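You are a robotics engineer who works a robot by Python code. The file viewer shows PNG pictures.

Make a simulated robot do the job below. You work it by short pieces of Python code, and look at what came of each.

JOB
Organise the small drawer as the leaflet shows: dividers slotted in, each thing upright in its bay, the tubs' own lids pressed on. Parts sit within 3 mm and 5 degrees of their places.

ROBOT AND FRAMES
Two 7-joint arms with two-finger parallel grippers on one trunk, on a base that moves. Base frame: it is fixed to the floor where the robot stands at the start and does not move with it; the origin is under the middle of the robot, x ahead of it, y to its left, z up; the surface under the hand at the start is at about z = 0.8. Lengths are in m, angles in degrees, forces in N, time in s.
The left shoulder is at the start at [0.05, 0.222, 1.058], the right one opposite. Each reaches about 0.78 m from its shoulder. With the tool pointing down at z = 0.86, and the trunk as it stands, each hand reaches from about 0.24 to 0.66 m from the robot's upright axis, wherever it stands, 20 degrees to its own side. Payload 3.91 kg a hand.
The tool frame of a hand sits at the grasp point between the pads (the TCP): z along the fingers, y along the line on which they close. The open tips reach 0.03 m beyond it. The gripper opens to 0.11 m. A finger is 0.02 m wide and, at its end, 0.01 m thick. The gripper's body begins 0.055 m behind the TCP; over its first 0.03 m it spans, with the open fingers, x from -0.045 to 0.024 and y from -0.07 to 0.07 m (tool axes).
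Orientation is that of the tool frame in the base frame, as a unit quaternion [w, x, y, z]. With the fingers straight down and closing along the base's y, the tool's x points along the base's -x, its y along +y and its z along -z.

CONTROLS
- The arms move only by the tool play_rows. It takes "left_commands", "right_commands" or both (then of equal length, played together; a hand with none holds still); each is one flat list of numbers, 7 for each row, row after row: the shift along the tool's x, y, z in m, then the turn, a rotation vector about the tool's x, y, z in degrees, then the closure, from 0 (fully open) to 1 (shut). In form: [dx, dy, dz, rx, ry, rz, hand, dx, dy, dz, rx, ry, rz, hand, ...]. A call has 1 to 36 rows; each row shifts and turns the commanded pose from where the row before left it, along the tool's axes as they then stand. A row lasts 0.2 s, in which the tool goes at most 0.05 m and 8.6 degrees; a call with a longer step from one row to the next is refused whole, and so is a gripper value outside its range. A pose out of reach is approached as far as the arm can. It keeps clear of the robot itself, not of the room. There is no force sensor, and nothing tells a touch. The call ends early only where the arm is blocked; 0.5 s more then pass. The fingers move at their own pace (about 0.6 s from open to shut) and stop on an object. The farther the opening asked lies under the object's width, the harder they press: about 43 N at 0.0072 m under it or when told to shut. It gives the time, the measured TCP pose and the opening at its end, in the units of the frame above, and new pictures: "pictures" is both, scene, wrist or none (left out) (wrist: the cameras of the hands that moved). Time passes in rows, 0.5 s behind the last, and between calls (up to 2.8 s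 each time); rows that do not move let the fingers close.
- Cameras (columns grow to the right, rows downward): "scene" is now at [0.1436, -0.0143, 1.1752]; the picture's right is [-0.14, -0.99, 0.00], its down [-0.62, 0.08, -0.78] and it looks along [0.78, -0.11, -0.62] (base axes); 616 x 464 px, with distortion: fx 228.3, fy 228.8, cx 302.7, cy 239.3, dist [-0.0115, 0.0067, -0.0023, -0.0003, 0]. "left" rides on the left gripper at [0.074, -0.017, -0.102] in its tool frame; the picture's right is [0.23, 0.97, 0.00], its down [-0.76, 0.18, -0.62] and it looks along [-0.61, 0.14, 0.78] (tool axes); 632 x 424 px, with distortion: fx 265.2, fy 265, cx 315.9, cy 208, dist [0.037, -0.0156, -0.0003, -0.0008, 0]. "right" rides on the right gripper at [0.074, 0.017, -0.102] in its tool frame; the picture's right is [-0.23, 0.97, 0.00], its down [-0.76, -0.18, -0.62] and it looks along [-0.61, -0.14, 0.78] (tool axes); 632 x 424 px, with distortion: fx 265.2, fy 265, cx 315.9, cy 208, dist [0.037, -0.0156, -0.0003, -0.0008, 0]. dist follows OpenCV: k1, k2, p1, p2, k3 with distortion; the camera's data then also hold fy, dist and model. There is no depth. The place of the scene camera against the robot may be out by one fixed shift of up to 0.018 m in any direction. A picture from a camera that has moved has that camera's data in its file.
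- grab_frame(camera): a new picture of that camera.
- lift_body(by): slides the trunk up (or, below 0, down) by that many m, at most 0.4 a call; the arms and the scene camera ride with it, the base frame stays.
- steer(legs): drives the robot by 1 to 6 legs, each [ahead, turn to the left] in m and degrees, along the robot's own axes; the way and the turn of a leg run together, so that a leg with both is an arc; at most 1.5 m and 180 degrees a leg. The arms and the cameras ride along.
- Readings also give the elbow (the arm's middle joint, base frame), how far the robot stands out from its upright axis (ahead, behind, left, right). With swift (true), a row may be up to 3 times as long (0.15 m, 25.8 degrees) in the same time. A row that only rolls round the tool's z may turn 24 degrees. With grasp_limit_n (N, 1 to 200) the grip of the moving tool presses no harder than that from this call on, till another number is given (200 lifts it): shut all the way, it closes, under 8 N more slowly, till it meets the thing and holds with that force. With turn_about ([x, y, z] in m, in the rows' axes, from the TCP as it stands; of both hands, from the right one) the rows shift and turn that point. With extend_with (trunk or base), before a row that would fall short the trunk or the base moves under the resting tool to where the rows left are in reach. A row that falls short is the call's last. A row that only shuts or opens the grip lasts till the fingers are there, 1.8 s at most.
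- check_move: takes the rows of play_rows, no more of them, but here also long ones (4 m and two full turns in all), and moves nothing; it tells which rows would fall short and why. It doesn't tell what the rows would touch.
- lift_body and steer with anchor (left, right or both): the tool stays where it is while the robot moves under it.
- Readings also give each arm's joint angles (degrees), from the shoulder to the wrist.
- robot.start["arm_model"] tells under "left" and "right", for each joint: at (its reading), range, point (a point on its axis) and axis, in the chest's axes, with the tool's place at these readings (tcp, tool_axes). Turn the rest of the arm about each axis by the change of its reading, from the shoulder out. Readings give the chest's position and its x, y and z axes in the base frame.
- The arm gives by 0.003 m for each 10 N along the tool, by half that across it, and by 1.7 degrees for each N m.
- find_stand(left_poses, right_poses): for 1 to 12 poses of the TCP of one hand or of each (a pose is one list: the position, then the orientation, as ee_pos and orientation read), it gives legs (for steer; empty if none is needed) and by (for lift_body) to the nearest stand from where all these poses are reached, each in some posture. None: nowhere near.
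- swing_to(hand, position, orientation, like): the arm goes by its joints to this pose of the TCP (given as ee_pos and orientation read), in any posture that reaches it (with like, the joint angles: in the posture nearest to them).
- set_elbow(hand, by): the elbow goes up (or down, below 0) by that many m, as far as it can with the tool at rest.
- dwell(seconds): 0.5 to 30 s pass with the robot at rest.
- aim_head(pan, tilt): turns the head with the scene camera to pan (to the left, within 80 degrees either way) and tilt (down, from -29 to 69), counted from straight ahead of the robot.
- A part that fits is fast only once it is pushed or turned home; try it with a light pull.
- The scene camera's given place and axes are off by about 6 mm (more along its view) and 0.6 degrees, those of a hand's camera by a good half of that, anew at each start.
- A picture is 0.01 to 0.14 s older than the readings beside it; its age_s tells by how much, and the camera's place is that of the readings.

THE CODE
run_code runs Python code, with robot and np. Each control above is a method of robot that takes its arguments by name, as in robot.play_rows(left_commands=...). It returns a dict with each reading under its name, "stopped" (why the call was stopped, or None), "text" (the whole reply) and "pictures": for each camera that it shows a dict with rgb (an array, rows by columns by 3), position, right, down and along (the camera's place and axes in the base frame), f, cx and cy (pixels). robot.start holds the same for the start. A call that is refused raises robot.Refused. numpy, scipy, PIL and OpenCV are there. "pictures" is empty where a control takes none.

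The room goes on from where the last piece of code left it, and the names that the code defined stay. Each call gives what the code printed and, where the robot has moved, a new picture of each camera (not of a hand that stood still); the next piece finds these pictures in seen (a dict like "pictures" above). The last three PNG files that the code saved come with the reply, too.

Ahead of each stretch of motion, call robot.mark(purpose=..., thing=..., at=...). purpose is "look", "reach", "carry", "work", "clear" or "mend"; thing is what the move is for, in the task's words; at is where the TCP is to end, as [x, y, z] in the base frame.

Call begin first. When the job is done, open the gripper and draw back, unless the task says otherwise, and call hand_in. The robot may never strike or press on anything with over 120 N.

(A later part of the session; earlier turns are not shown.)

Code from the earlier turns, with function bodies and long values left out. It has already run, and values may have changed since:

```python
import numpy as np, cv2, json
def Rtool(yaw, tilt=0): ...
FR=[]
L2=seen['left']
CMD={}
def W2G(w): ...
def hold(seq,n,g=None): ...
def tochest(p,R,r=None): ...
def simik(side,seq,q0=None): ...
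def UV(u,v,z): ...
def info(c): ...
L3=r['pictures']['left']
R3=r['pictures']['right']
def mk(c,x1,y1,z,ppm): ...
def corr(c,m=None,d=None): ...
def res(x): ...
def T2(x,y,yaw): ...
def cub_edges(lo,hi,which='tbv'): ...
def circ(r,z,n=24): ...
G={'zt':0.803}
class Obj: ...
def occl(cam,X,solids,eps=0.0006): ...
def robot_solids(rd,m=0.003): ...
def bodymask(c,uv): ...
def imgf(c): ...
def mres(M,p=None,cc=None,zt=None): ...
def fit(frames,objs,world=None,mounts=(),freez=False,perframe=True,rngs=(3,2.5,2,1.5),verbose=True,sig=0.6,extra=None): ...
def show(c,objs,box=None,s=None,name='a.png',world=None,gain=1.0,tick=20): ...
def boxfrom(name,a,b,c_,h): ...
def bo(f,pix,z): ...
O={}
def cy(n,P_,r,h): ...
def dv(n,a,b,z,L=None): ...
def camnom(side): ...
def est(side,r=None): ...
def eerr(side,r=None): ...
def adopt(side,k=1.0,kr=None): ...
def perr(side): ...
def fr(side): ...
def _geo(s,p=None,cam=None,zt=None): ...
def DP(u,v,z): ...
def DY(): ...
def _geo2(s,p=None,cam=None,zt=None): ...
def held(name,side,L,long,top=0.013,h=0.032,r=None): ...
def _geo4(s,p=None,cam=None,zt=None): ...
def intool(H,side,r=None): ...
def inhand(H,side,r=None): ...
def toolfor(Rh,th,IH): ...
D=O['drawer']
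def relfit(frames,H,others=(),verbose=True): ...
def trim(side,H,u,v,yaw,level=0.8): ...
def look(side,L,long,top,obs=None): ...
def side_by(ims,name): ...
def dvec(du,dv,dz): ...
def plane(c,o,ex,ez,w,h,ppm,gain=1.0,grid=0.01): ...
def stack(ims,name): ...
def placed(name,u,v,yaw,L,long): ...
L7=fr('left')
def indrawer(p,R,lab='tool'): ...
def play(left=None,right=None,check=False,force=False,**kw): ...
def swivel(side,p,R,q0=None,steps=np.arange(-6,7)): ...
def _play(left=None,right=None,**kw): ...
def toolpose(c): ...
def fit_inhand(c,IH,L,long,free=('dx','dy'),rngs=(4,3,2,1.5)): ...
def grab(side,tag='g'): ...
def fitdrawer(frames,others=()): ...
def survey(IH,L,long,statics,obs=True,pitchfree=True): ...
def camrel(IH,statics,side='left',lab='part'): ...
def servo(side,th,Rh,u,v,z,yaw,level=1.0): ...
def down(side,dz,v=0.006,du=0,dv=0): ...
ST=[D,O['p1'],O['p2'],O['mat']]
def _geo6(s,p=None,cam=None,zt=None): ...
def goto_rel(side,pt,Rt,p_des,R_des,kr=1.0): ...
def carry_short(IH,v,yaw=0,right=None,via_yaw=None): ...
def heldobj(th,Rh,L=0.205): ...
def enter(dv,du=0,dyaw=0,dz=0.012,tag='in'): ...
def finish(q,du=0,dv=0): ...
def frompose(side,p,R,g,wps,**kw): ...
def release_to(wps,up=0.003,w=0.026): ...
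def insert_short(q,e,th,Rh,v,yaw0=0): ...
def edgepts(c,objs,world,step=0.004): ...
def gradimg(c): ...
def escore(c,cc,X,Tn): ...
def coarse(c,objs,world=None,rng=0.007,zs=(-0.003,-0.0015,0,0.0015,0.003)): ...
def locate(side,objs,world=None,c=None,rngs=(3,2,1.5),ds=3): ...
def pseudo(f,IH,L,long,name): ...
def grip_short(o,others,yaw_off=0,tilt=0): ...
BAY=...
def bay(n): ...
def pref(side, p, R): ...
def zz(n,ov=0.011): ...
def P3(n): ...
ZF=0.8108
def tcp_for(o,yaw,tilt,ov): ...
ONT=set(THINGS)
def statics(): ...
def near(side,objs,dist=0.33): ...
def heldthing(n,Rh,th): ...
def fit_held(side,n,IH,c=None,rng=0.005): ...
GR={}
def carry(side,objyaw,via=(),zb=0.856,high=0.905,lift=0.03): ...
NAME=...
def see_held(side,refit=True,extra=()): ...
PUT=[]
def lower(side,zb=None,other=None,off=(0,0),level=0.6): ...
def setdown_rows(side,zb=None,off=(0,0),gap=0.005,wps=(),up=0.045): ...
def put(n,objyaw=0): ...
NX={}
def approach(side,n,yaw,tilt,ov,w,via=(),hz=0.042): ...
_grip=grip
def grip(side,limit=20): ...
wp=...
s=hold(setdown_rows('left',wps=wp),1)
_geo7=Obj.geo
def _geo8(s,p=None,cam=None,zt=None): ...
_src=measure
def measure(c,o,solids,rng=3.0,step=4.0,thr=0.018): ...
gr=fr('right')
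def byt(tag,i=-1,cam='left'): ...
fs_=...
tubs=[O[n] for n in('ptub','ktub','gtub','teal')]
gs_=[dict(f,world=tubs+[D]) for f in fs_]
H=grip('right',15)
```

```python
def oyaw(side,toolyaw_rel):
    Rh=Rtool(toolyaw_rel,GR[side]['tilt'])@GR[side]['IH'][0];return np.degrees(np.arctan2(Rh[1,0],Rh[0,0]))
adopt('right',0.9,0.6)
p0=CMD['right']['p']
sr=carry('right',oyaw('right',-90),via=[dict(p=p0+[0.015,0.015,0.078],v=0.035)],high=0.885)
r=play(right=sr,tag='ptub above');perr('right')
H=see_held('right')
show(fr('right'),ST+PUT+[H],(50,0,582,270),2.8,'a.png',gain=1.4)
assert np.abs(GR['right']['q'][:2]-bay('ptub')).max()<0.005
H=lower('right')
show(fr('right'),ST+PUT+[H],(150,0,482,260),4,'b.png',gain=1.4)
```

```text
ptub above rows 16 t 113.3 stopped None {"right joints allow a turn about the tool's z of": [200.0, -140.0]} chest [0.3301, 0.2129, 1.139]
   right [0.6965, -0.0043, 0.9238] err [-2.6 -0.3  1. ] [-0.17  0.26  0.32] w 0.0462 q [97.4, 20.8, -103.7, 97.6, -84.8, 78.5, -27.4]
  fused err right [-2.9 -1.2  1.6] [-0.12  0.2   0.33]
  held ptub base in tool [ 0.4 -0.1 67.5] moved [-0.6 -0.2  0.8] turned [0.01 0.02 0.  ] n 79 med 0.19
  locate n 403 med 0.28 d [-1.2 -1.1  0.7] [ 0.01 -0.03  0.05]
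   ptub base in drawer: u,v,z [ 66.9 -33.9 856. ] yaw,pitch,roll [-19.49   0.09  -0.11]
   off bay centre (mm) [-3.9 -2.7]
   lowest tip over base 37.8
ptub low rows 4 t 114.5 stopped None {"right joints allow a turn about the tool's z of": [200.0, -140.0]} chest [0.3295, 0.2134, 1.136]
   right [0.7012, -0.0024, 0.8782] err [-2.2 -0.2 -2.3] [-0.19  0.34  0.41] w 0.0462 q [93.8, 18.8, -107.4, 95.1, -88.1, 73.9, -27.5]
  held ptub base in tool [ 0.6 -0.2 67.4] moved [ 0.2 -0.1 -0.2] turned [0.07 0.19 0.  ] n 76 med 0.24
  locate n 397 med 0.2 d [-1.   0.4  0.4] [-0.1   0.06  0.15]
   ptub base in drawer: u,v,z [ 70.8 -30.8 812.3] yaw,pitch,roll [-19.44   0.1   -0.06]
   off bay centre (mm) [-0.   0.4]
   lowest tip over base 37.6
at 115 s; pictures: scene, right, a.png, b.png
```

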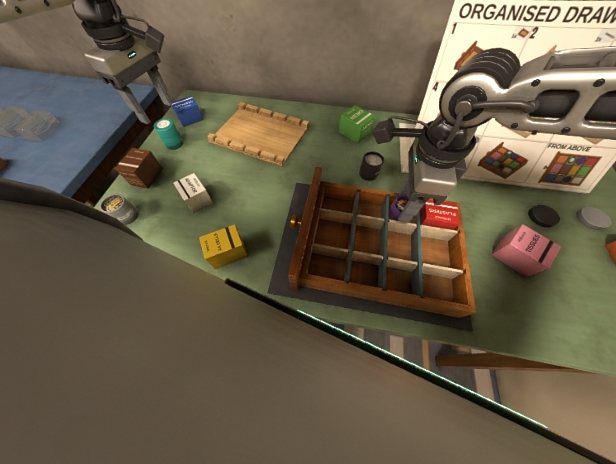

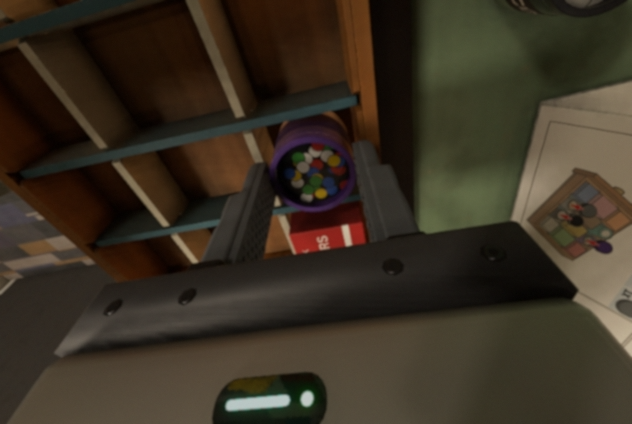

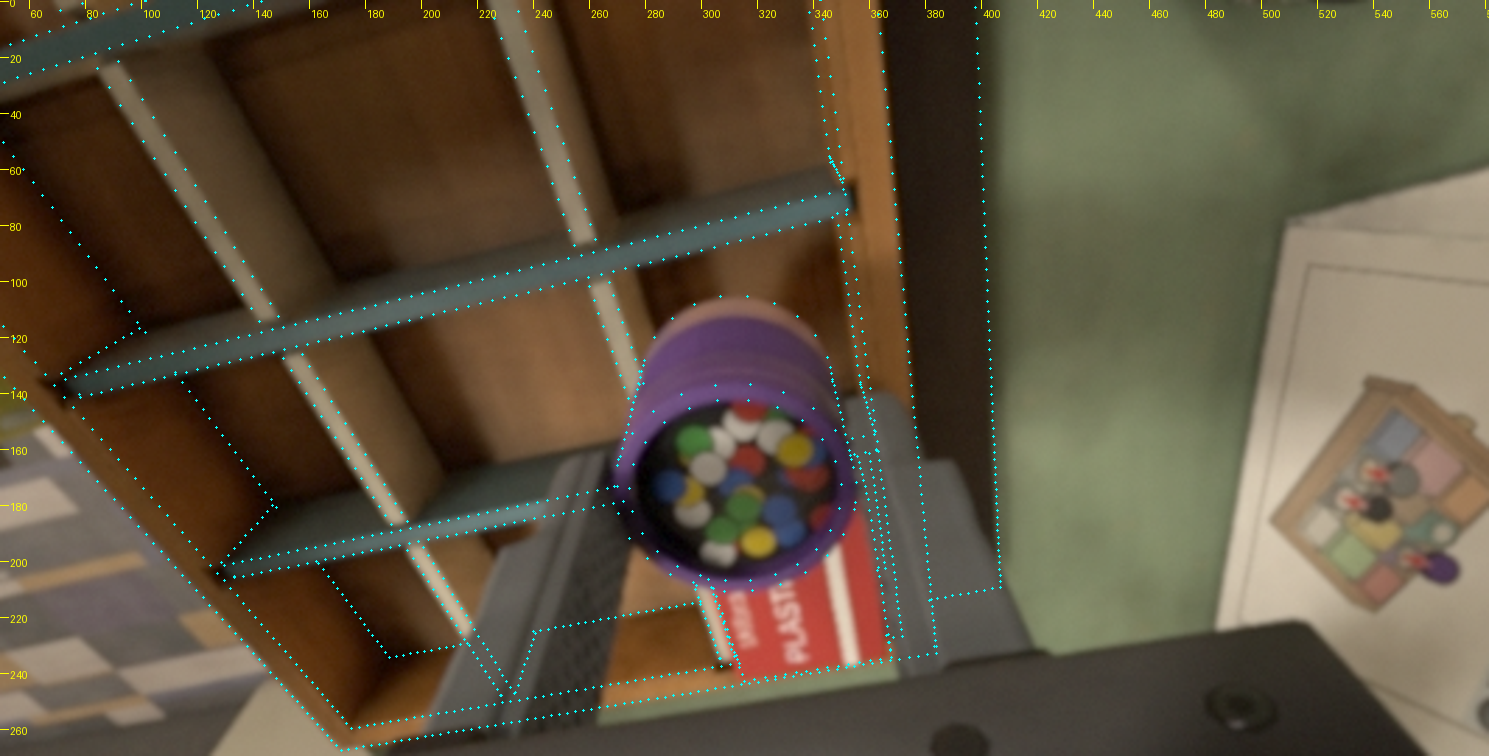

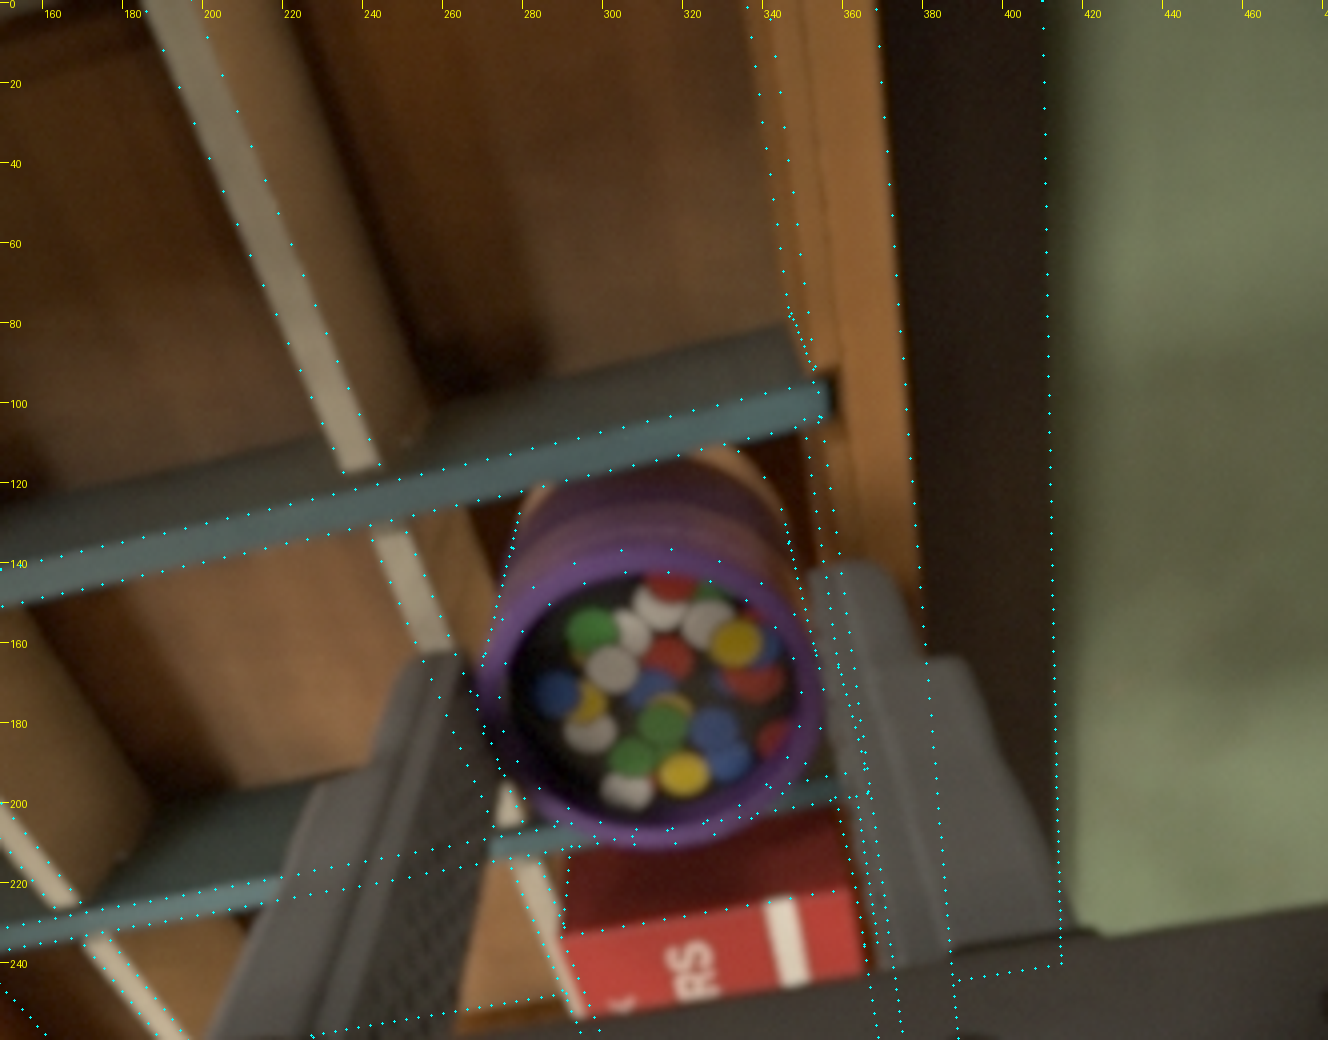

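```python
wp,pg=approach('right','orange',O['orange'].p['yaw'],0,0.0085,0.066,via=[dict(p=[0.685,-0.05,0.95],g=W2G(0.066)),dict(p=[0.615,-0.40,0.94],R=Rtool(-100))])
s=hold(setdown_rows('right',zb=ZF-0.0003,wps=wp),1)
robot.mark(purpose="clear",thing="purple tub, then on to the orange box",at=list(wp[-1]['p']))
r=play(right=s,tag='orange hover');perr('right');put('ptub')
robot.mark(purpose="reach",thing="teal shaker",at=list(tcp_for(O['teal'],65,0,0.014)[0]))
locate('left',[O['teal'],O['blue'],O['brown']])
H=grip('left',15)
show(fr('left'),[H],(220,60,420,240),4,'a.png',gain=1.2)
```

```text
orange hover rows 19 t 118.9 stopped None {"right joints allow a turn about the tool's z of": [280.0, -60.0]} chest [0.329, 0.2132, 1.1385]
   right [0.6089, -0.4433, 0.9033] err [-0.7 -0.7 -4.2] [0.25 0.06 0.  ] w 0.0658 q [91.2, 52.5, -104.0, 50.8, -81.0, 80.6, -107.7]
  fused err right [-0.3 -0.7 -4.4] [ 0.17  0.02 -0.06]
  locate n 297 med 0.23 d [-1.4 -0.3 -0.2] [-0.09  0.22  0.02]
teal grip rows 5 t 121.9 stopped None {"left joints allow a turn about the tool's z of": [70.0, -260.0]} chest [0.329, 0.2131, 1.1385]
   left [0.9507, 0.5366, 0.8727] err [ 1.  -2.5  0.8] [-0.04  0.23  0.06] w 0.0462 q [79.4, 74.3, -91.2, 68.0, -88.3, 78.4, -96.6]
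  fused err left [ 0.9 -1.9  0.8] [-0.05  0.16  0.07]
  held teal base in tool [-0.4 -0.1 70.6] moved [ 0.5  0.5 -0.7] turned [ 0.28  0.75 -0.  ] n 84 med 0.22
at 122 s; pictures: scene, right, left, a.png
```

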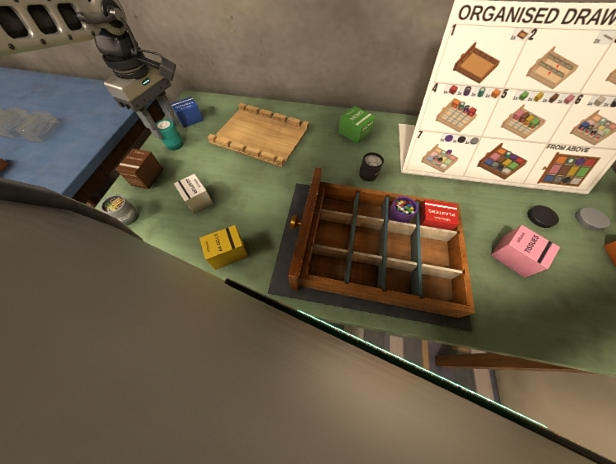

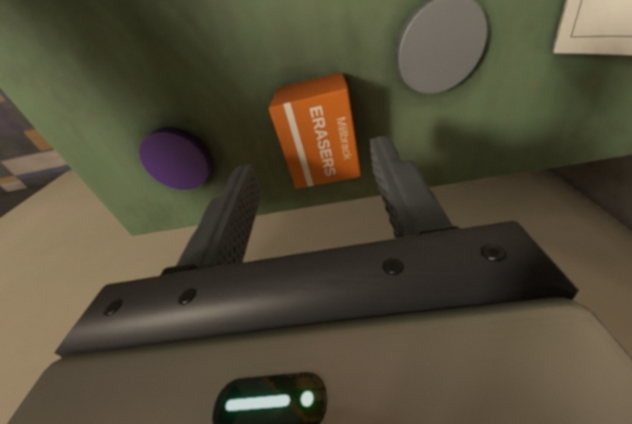

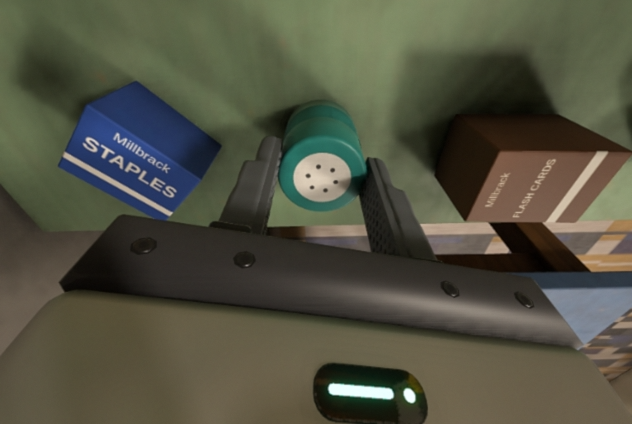

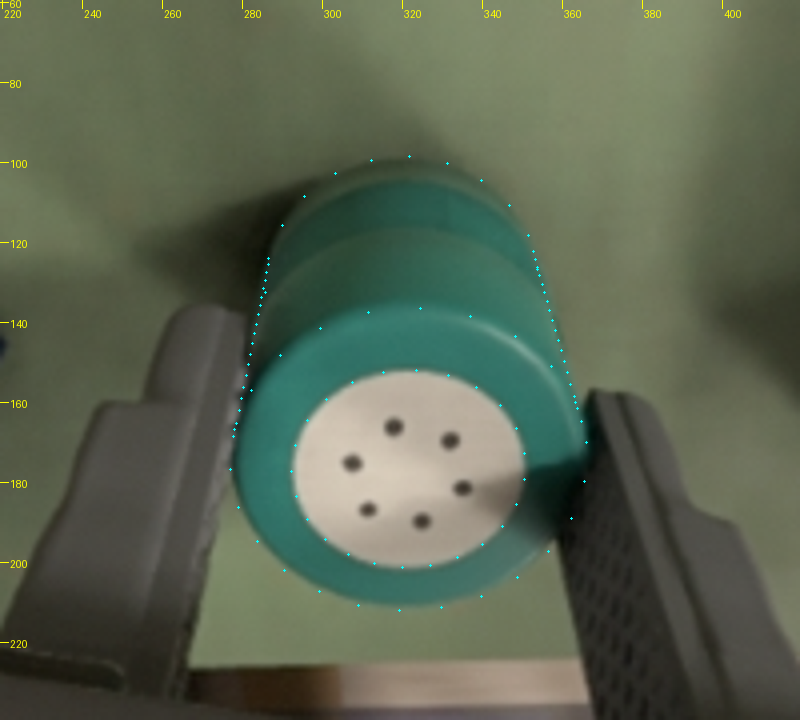

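```python
adopt('left',0.9,0.6)
p0=CMD['left']['p']
sl=carry('left',oyaw('left',90),via=[dict(p=p0+[-0.02,-0.03,0.10]),dict(p=DP(0.08,0.11,0.975),R=Rtool(76))],high=0.90)
r=play(left=sl,tag='teal above');perr('left')
H=see_held('left')
c=fr('left');Wd=c['world'];fit([c],PUT,world=Wd,perframe=False,rngs=(3,2,1.5))
def report(objs):
    Rd,td=D.frame(D.p)
    for o in objs:
        q=Rd.T@(np.array([o.p['x'],o.p['y'],0])-td);u,v=bay(o.name);print('  ',o.name,'off',((q[:2]-[u,v])*1000).round(1),'yaw',round(((o.p['yaw']-DY())+45)%90-45,2) if 'yaw' in o.p else '')
report(PUT)
show(c,ST+PUT+[H],(150,0,582,270),3.3,'a.png',gain=1.4)
assert np.abs(GR['left']['q'][:2]-bay('teal')).max()<0.005
H=lower('left')
```

```text
teal above rows 22 t 126.7 stopped None {"left joints allow a turn about the tool's z of": [170.0, -170.0]} chest [0.3302, 0.213, 1.137]
   left [0.7126, 0.0568, 0.9277] err [-0.1  1.9  1.2] [-0.16 -0.04 -0.  ] w 0.0462 q [88.6, 18.1, -91.9, 97.1, -91.4, 88.4, 1.6]
  fused err left [-0.8  2.2  0.7] [-0.16 -0.   -0.01]
  held teal base in tool [-0.1 -0.3 70.4] moved [ 0.3 -0.2 -0.2] turned [ 0.22  0.2  -0.  ] n 82 med 0.2
  locate n 471 med 0.23 d [ 0.4 -0.4 -1.2] [-0.09 -0.15  0.06]
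   teal base in drawer: u,v,z [ 69.1  30.6 857.2] yaw,pitch,roll [24.81 -0.14 -0.34]
   off bay centre (mm) [-1.8  0.8]
   lowest tip over base 40.7
red x=685.4(5.0) y=-69.0(5.0) yaw=-102.34(5.00) n 1 med 0.0
ptub x=699.6(0.1) y=-3.4(0.1) n 55 med 0.17
   red off [-0. -0.] yaw 0.0
   ptub off [-0.1  0.2] yaw 
teal low rows 4 t 127.9 stopped None {"left joints allow a turn about the tool's z of": [170.0, -170.0]} chest [0.3302, 0.213, 1.137]
   left [0.7127, 0.0539, 0.8829] err [-1.7  0.4 -0.2] [-0.24  0.07  0.  ] w 0.0462 q [84.4, 17.4, -94.9, 95.2, -95.7, 84.5, 0.9]
  held teal base in tool [ 0.2  0.  70.4] moved [ 0.3  0.3 -0. ] turned [-0.29  0.38  0.  ] n 67 med 0.19
  locate n 460 med 0.21 d [ 1.4 -1.2 -0.3] [-0.08 -0.2   0.05]
   teal base in drawer: u,v,z [ 70.5  28.9 813.5] yaw,pitch,roll [24.77  0.31 -0.46]
   off bay centre (mm) [-0.4 -1. ]
   lowest tip over base 40.6
at 128 s; pictures: scene, left, a.png
```

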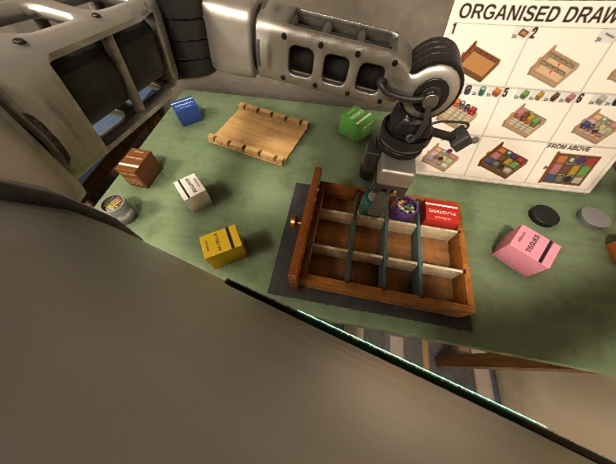

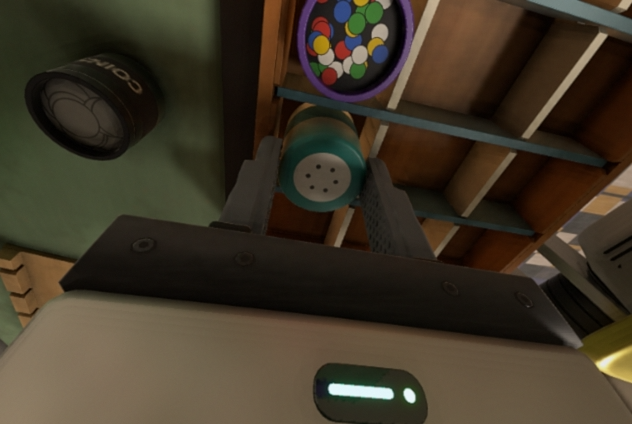

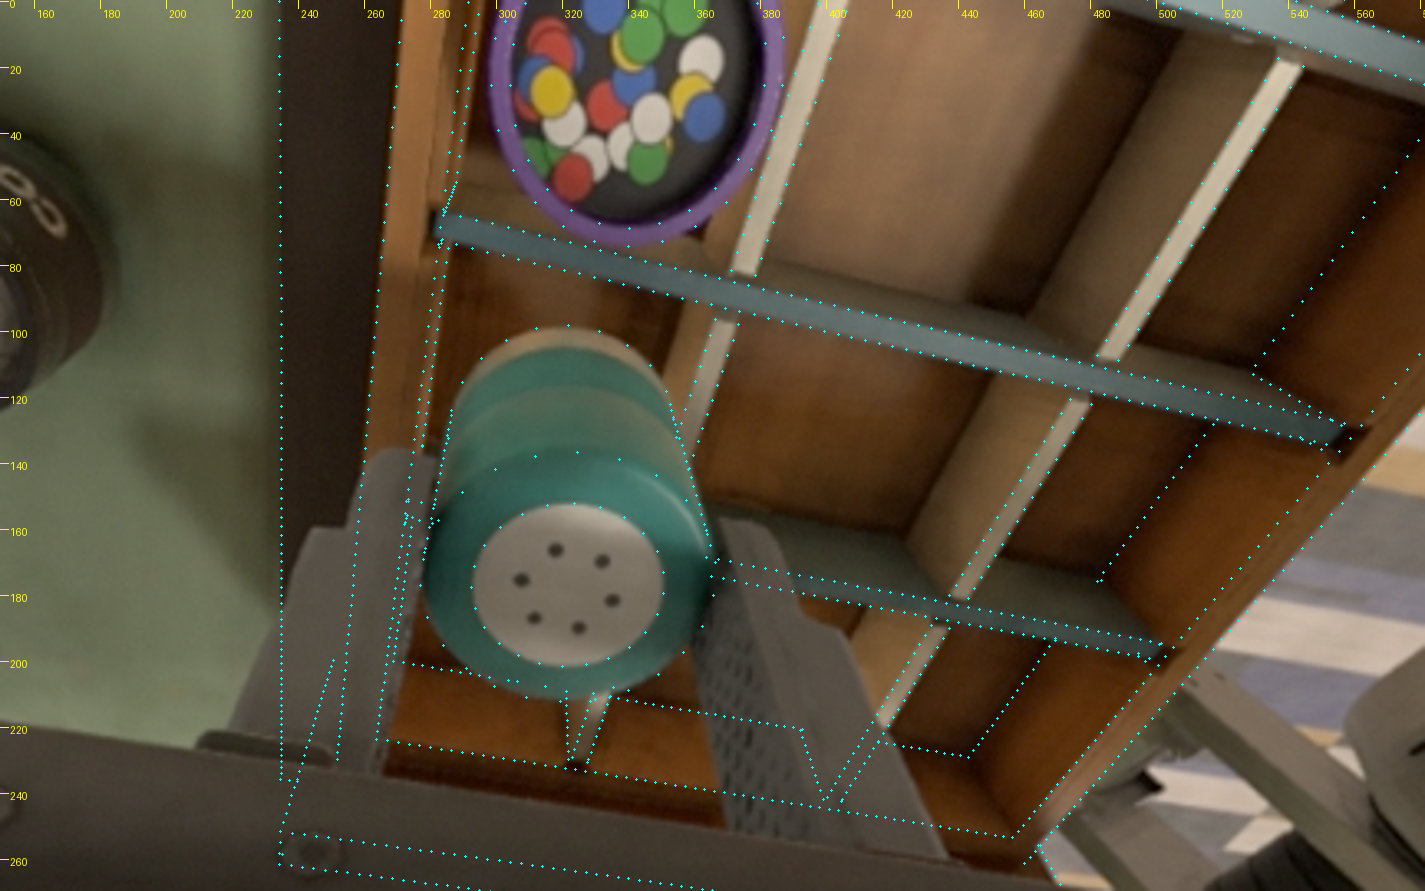

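```python
import inspect
for n,o in O.items():
    print(n,o.kind,{k:round(float(v),4) for k,v in o.p.items()})
print(BAY); print(ONT)
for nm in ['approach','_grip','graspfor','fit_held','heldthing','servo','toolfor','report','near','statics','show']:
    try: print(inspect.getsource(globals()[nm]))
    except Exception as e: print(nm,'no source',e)
from PIL import Image
cs=grab('scene');cl=grab('left');cr=grab('right')
Image.fromarray(cs['rgb']).resize((1232,928),Image.LANCZOS).save('s.png')
Image.fromarray(cl['rgb']).resize((1264,848),Image.LANCZOS).save('l.png')
Image.fromarray(cr['rgb']).resize((1264,848),Image.LANCZOS).save('r.png')
```

```text
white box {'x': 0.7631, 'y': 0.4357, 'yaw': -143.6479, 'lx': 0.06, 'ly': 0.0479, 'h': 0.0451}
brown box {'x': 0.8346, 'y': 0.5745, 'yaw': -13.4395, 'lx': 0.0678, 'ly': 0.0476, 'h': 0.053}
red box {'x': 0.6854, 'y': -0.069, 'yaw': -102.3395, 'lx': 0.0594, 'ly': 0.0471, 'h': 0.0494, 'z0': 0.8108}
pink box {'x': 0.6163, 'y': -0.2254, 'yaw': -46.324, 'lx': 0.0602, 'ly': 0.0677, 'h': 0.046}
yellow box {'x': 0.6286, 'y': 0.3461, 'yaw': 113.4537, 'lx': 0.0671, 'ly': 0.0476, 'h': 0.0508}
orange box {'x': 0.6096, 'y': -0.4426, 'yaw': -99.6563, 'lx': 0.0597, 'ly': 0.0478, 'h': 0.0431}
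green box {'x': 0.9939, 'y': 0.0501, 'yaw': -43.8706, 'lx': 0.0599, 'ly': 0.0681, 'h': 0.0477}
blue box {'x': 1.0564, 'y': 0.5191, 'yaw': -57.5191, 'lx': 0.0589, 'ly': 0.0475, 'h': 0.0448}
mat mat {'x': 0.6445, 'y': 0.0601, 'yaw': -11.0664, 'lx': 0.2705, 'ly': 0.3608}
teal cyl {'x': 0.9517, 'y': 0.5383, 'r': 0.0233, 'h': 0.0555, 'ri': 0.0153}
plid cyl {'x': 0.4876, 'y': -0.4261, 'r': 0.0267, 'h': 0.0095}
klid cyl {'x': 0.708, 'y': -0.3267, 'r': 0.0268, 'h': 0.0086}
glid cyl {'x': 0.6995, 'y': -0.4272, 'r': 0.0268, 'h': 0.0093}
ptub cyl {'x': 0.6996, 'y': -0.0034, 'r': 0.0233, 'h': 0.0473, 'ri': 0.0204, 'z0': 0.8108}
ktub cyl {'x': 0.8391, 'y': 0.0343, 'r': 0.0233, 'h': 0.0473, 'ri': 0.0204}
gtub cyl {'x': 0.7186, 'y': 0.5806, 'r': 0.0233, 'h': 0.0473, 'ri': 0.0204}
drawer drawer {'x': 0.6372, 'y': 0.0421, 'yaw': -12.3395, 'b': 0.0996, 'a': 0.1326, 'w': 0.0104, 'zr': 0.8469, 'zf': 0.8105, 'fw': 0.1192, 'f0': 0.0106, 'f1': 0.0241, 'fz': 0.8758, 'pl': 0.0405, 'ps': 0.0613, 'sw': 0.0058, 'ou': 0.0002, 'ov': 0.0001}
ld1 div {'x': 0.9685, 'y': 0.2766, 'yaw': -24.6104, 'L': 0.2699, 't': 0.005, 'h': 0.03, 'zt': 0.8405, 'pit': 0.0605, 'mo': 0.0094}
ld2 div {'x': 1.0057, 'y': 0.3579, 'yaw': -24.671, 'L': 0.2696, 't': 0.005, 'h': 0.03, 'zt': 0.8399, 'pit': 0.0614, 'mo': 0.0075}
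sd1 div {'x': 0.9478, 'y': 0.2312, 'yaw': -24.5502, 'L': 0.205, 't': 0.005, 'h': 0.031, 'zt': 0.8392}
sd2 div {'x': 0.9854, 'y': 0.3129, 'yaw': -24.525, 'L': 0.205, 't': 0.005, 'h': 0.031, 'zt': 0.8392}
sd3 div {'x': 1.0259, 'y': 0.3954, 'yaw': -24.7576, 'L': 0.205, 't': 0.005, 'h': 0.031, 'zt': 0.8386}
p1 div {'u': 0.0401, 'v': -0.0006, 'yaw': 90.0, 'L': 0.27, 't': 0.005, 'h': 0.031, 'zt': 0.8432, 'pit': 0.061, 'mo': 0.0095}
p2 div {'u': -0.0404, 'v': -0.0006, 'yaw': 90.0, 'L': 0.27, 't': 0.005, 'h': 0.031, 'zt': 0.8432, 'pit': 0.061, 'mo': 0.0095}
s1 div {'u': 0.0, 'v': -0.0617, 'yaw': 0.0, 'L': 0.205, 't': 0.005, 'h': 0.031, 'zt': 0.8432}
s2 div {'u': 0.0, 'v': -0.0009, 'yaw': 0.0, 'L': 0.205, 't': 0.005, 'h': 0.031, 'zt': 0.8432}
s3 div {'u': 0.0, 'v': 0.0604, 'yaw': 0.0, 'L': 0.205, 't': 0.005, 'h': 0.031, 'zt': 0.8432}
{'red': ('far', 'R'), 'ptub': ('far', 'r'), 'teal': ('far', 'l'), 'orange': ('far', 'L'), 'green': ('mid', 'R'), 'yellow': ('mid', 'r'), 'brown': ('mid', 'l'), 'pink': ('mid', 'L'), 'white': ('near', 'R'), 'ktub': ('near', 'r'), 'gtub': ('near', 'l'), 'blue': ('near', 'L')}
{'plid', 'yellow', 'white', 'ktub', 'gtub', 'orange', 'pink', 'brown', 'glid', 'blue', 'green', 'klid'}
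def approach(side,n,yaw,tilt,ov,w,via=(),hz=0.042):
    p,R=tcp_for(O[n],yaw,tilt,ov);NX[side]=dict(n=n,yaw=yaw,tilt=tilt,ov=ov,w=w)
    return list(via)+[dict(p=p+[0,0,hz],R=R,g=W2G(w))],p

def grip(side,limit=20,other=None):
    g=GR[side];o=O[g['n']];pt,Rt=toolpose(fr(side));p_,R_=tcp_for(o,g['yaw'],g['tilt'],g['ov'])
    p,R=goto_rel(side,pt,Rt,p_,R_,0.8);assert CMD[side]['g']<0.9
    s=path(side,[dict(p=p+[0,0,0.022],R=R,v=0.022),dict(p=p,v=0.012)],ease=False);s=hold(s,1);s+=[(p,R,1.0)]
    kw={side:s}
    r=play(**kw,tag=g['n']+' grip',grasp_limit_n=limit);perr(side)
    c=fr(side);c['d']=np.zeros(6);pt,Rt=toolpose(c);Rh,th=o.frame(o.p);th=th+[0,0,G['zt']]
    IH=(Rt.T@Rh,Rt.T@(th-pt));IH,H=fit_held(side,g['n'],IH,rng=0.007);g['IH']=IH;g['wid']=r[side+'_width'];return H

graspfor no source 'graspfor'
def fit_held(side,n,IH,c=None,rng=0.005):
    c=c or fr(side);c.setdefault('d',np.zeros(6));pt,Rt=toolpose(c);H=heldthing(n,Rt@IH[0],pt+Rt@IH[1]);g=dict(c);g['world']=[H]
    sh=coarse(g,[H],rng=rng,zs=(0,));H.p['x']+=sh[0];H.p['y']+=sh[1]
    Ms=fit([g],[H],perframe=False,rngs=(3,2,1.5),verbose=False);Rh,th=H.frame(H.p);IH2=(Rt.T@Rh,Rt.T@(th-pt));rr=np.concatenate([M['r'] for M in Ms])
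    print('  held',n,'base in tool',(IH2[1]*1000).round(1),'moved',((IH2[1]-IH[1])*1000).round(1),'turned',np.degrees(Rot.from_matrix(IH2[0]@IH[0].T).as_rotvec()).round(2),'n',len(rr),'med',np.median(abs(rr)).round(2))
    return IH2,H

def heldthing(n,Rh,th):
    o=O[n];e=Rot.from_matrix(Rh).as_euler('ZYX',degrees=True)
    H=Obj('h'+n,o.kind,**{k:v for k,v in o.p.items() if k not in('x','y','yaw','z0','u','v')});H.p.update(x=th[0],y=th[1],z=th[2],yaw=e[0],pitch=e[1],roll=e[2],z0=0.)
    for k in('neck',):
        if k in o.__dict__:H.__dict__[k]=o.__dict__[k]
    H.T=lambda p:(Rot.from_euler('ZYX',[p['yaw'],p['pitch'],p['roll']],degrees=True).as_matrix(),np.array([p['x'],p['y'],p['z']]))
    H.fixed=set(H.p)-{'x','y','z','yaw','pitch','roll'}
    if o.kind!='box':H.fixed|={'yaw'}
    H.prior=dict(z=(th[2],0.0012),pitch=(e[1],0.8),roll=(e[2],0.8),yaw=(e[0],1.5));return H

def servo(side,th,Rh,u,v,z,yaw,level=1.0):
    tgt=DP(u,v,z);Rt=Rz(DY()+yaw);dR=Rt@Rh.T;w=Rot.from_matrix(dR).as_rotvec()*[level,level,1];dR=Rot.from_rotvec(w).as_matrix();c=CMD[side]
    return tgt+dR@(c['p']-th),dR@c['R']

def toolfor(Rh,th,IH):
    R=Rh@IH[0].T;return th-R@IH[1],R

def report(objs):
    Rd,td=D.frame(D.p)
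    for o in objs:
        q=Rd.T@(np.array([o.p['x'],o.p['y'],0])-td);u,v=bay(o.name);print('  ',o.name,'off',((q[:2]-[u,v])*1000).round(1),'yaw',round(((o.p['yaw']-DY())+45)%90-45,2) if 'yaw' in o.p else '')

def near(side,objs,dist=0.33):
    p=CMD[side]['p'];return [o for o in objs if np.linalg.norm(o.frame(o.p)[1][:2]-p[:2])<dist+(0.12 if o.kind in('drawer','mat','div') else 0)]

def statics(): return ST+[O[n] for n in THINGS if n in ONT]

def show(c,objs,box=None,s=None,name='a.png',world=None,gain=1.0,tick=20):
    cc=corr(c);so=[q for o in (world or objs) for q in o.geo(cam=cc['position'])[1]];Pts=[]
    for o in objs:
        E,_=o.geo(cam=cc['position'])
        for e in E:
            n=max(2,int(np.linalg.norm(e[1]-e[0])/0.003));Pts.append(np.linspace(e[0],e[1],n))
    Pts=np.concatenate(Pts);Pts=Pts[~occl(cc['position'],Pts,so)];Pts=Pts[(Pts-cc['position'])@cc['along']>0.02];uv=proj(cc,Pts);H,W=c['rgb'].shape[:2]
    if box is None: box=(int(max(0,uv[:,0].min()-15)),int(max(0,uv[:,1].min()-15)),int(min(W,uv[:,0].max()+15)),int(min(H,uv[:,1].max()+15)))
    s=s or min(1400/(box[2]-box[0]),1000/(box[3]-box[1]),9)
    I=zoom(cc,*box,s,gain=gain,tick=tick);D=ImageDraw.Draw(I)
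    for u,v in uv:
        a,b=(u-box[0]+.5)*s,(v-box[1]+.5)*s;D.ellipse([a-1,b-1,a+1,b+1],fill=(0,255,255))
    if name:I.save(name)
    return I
at 128 s; pictures: s.png, l.png, r.png
```

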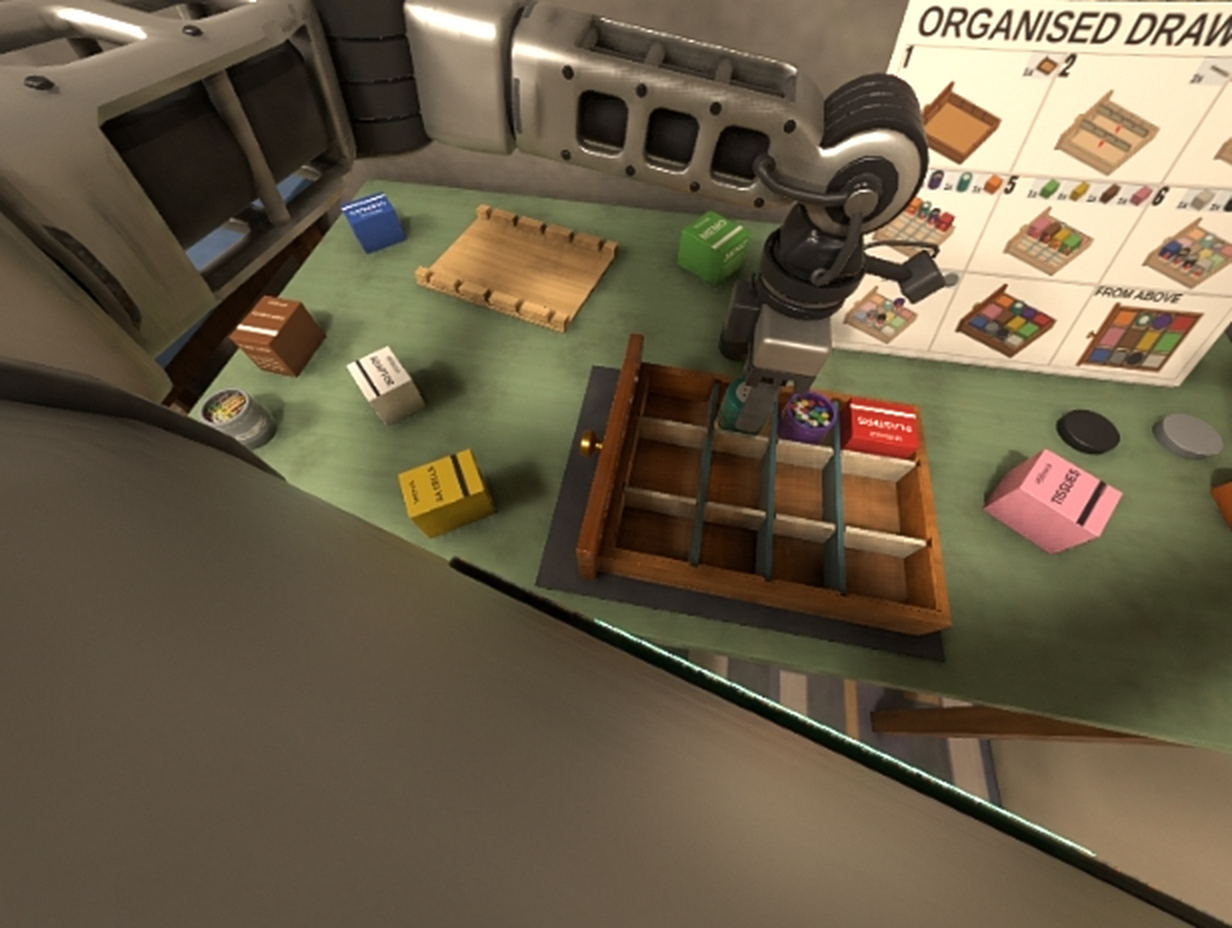

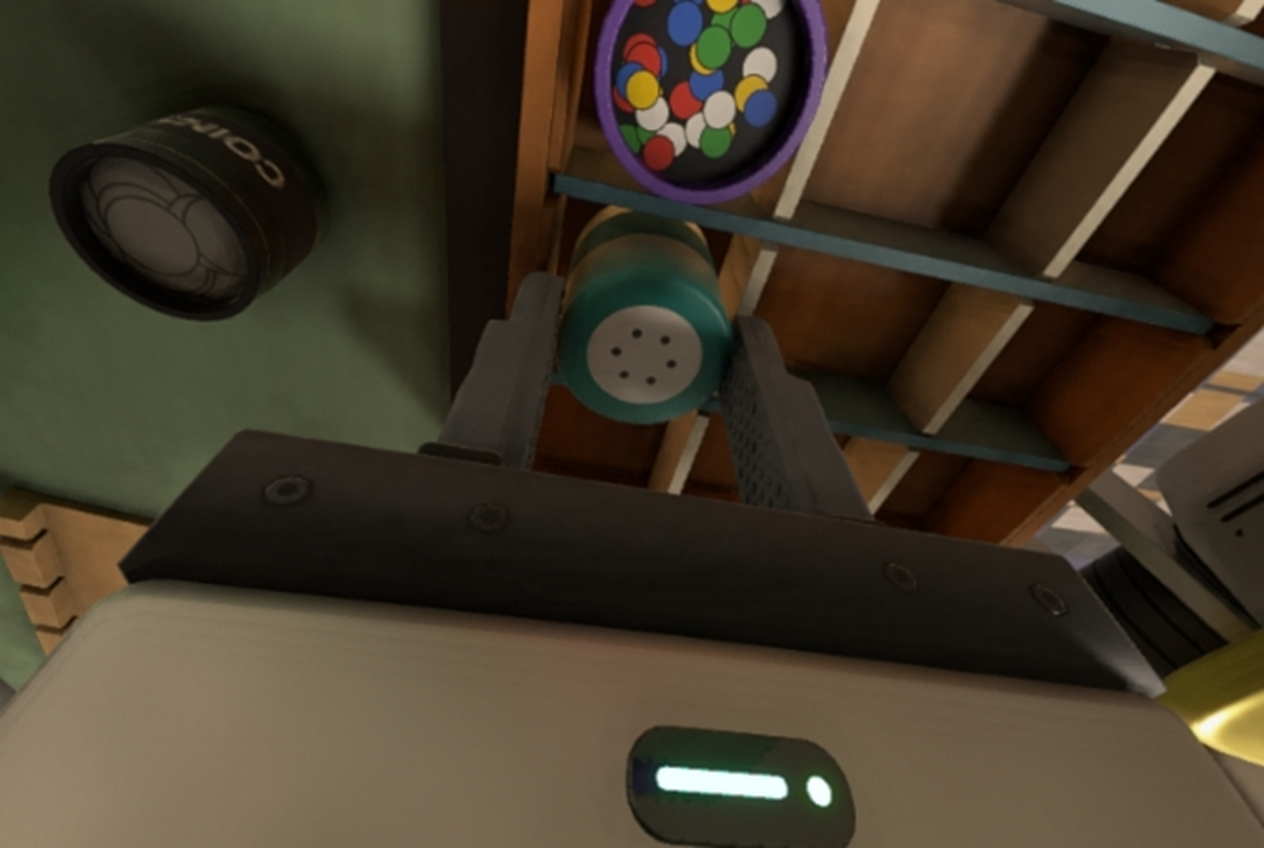

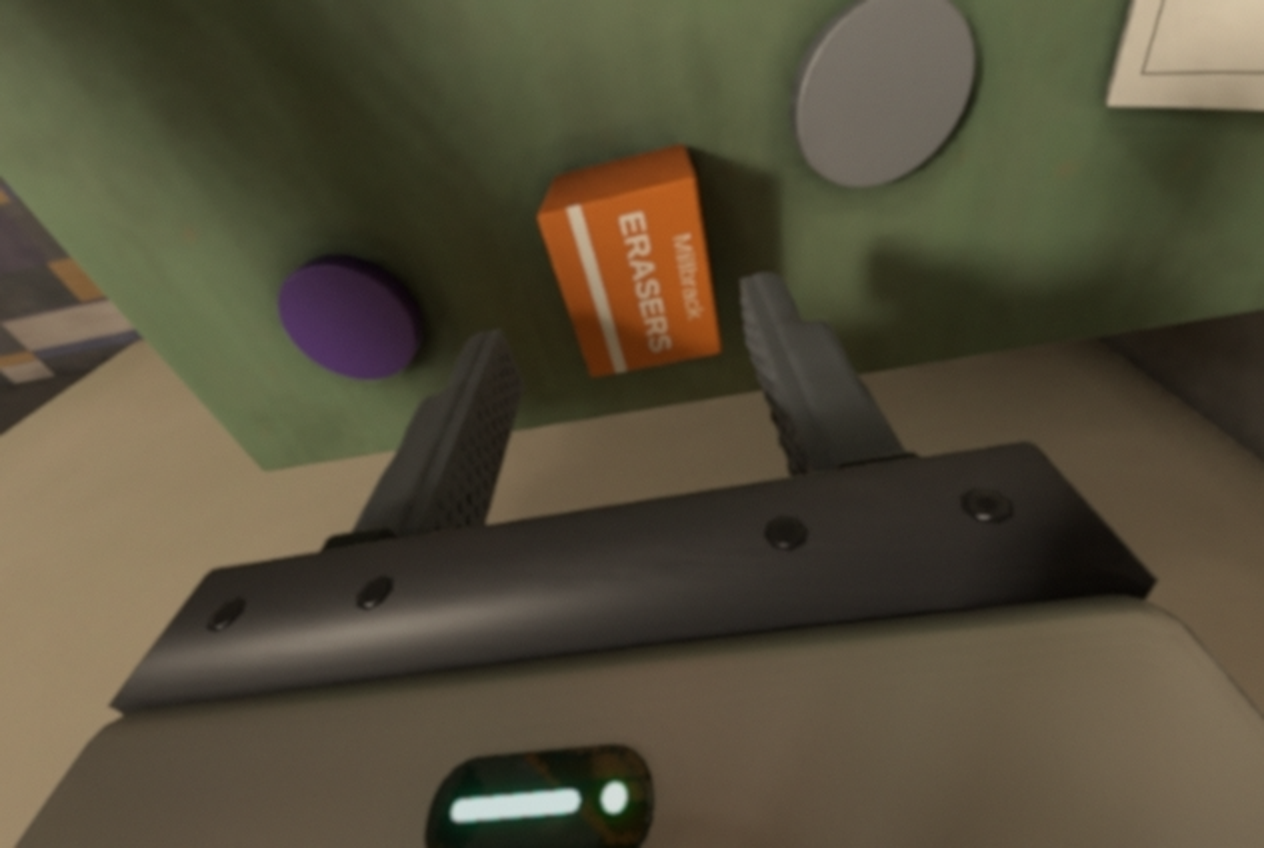

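```python
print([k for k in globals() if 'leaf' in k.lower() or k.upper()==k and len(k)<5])
wp,pg=approach('left','green',136.1,-19,0.010,0.086)
R=wp[-1]['R'];print(pg,R.round(3))
def hull(p,R,side='left'):
    sg=-1 if side=='left' else 1
    pts={'cam':[0.074,sg*0.017,-0.102],'camout':[0.10,sg*0.02,-0.115],'b1':[0.024,0.07,-0.055],'b2':[0.024,-0.07,-0.055],'b3':[-0.045,0.07,-0.055],'b4':[-0.045,-0.07,-0.055],'t1':[0,0.053,0.03],'t2':[0,-0.053,0.03]}
    return {k:(p+R@np.array(v)).round(3) for k,v in pts.items()}
for k,v in hull(pg,R).items():print(k,v)
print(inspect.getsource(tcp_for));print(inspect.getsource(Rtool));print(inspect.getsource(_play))
```

```text
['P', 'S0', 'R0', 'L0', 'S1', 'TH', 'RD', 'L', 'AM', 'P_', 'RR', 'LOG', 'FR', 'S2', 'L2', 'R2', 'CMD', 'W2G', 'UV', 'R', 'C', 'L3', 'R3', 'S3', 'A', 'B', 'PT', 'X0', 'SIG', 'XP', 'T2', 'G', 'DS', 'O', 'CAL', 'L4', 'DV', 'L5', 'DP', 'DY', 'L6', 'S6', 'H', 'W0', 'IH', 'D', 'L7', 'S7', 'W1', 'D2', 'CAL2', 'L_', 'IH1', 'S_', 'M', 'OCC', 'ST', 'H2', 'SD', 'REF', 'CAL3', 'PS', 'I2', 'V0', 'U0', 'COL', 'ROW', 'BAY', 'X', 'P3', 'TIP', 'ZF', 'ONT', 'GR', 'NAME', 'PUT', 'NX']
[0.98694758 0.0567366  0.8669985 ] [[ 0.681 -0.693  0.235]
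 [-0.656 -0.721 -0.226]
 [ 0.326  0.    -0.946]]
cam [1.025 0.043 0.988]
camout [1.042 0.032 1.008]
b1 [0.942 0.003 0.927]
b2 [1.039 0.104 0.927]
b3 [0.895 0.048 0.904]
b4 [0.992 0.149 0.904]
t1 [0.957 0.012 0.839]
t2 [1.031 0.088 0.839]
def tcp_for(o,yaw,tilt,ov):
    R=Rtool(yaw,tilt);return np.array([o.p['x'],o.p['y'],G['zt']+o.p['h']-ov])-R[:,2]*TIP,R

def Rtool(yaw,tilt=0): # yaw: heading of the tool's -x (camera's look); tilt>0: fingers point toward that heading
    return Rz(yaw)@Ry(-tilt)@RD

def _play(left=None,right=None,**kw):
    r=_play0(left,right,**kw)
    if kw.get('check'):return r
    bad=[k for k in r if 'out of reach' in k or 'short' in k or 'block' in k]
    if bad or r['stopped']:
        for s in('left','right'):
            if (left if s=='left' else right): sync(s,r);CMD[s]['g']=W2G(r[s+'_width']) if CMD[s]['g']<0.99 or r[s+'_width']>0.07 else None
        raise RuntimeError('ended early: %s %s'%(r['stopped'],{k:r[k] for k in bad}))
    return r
at 128 s; pictures: none, as the robot has not moved
```

```python
wp,pg=approach('left','green',136.1,-19,0.010,0.086,via=[dict(p=[0.80,0.085,0.935],R=Rtool(102,-7),g=W2G(0.07))])
s=hold(setdown_rows('left',wps=wp),1);print(len(s))
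robot.mark(purpose="clear",thing=NAME['teal'],at=list(s[-1][0]))
r=play(left=s,tag='green hover');put('teal');perr('left')
locate('right',[O['orange'],O['glid'],O['plid']])
show(fr('right'),[O['orange'],O['glid'],O['plid']],name='a.png')
```

```text
17
green hover rows 17 t 131.8 stopped None {"left joints allow a turn about the tool's z of": [180.0, -160.0]} chest [0.3301, 0.213, 1.137]
   left [0.9834, 0.0576, 0.9089] err [-3.5  0.9 -0.1] [ 0.02  0.13 -0.04] w 0.086 q [83.4, 15.3, -86.2, 45.2, -99.7, 68.4, 11.8]
  fused err left [-3.1  1.6 -0.5] [ 0.02  0.15 -0.02]
  locate n 163 med 0.22 d [-3.1  0.8  1.1] [ 0.03 -0.24 -0.19]
at 132 s; pictures: scene, left, a.png
```

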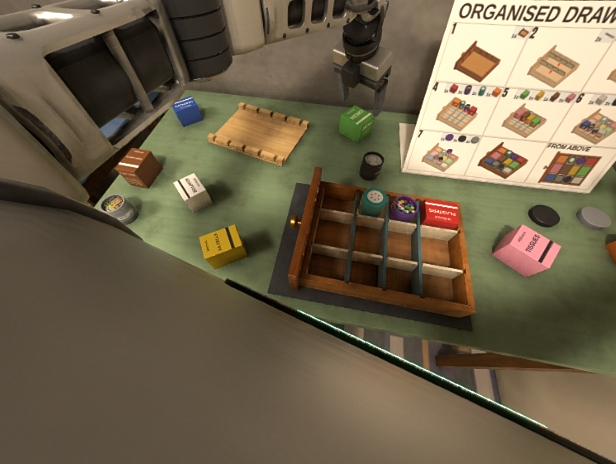

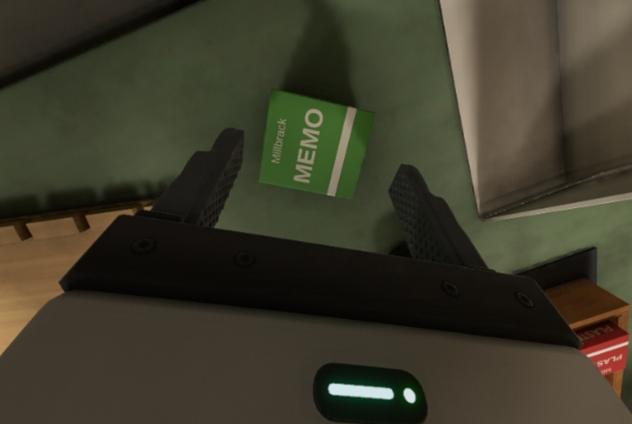

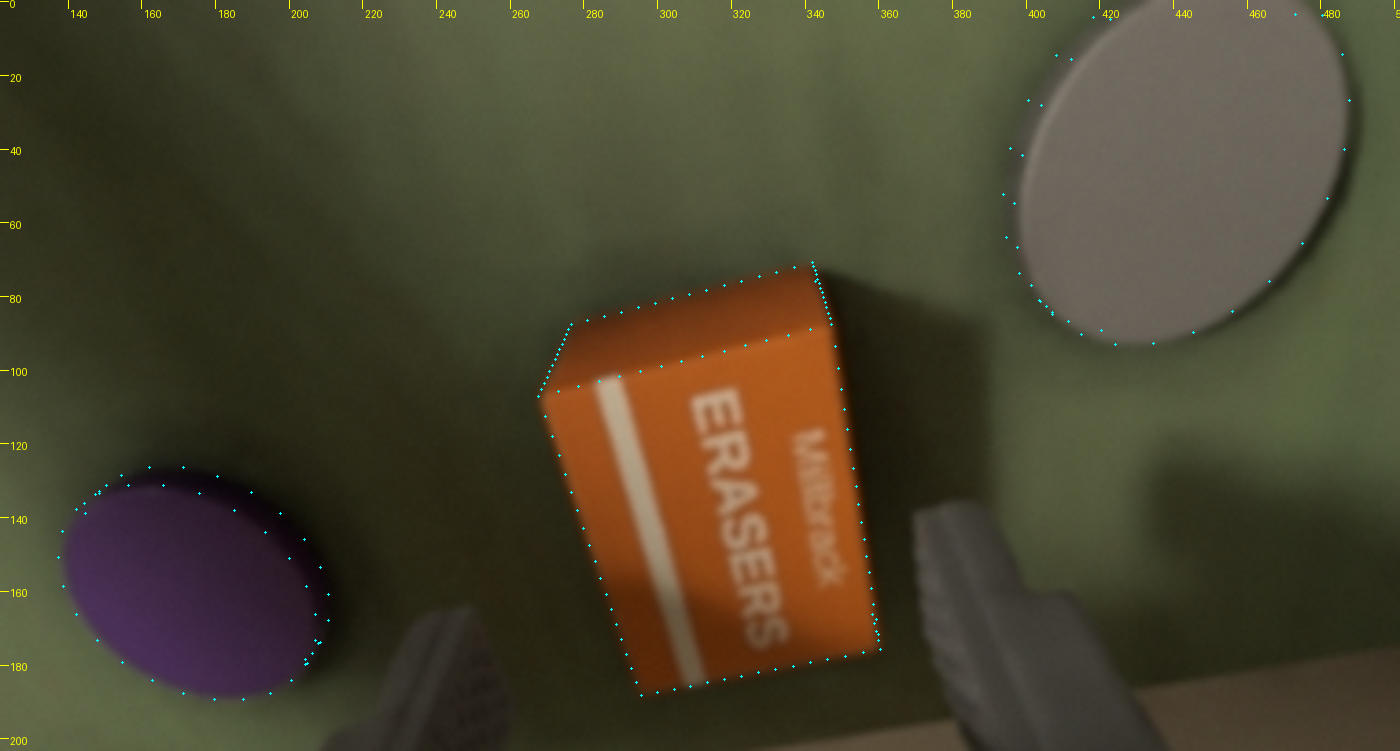

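```python
robot.mark(purpose="reach",thing=NAME['orange'],at=list(tcp_for(O['orange'],NX['right']['yaw'],0,0.0085)[0]))
H=grip('right',20);adopt('right',0.9,0.6)
print(GR['right']['wid'])
print('left elbow',r['left_elbow'] if 'left_elbow' in r else [k for k in r])
show(fr('right'),[H],name='a.png')
```

```text
orange grip rows 5 t 134.1 stopped None {"right joints allow a turn about the tool's z of": [280.0, -60.0]} chest [0.3301, 0.213, 1.137]
   right [0.6138, -0.4435, 0.8692] err [ 0.4 -1.4 -1.1] [-0.06  0.3  -0.09] w 0.0476 q [88.4, 50.2, -107.0, 48.0, -78.6, 75.8, -108.7]
  fused err right [ 0.5 -1.3 -1.2] [-0.1   0.2  -0.11]
  held orange base in tool [ 0.8  0.6 66.9] moved [ 0.4  5.4 -0.9] turned [-0.51 -0.23  0.06] n 102 med 0.19
0.0476
left elbow [0.758, 0.3244, 1.1041]
at 134 s; pictures: scene, right, a.png
```

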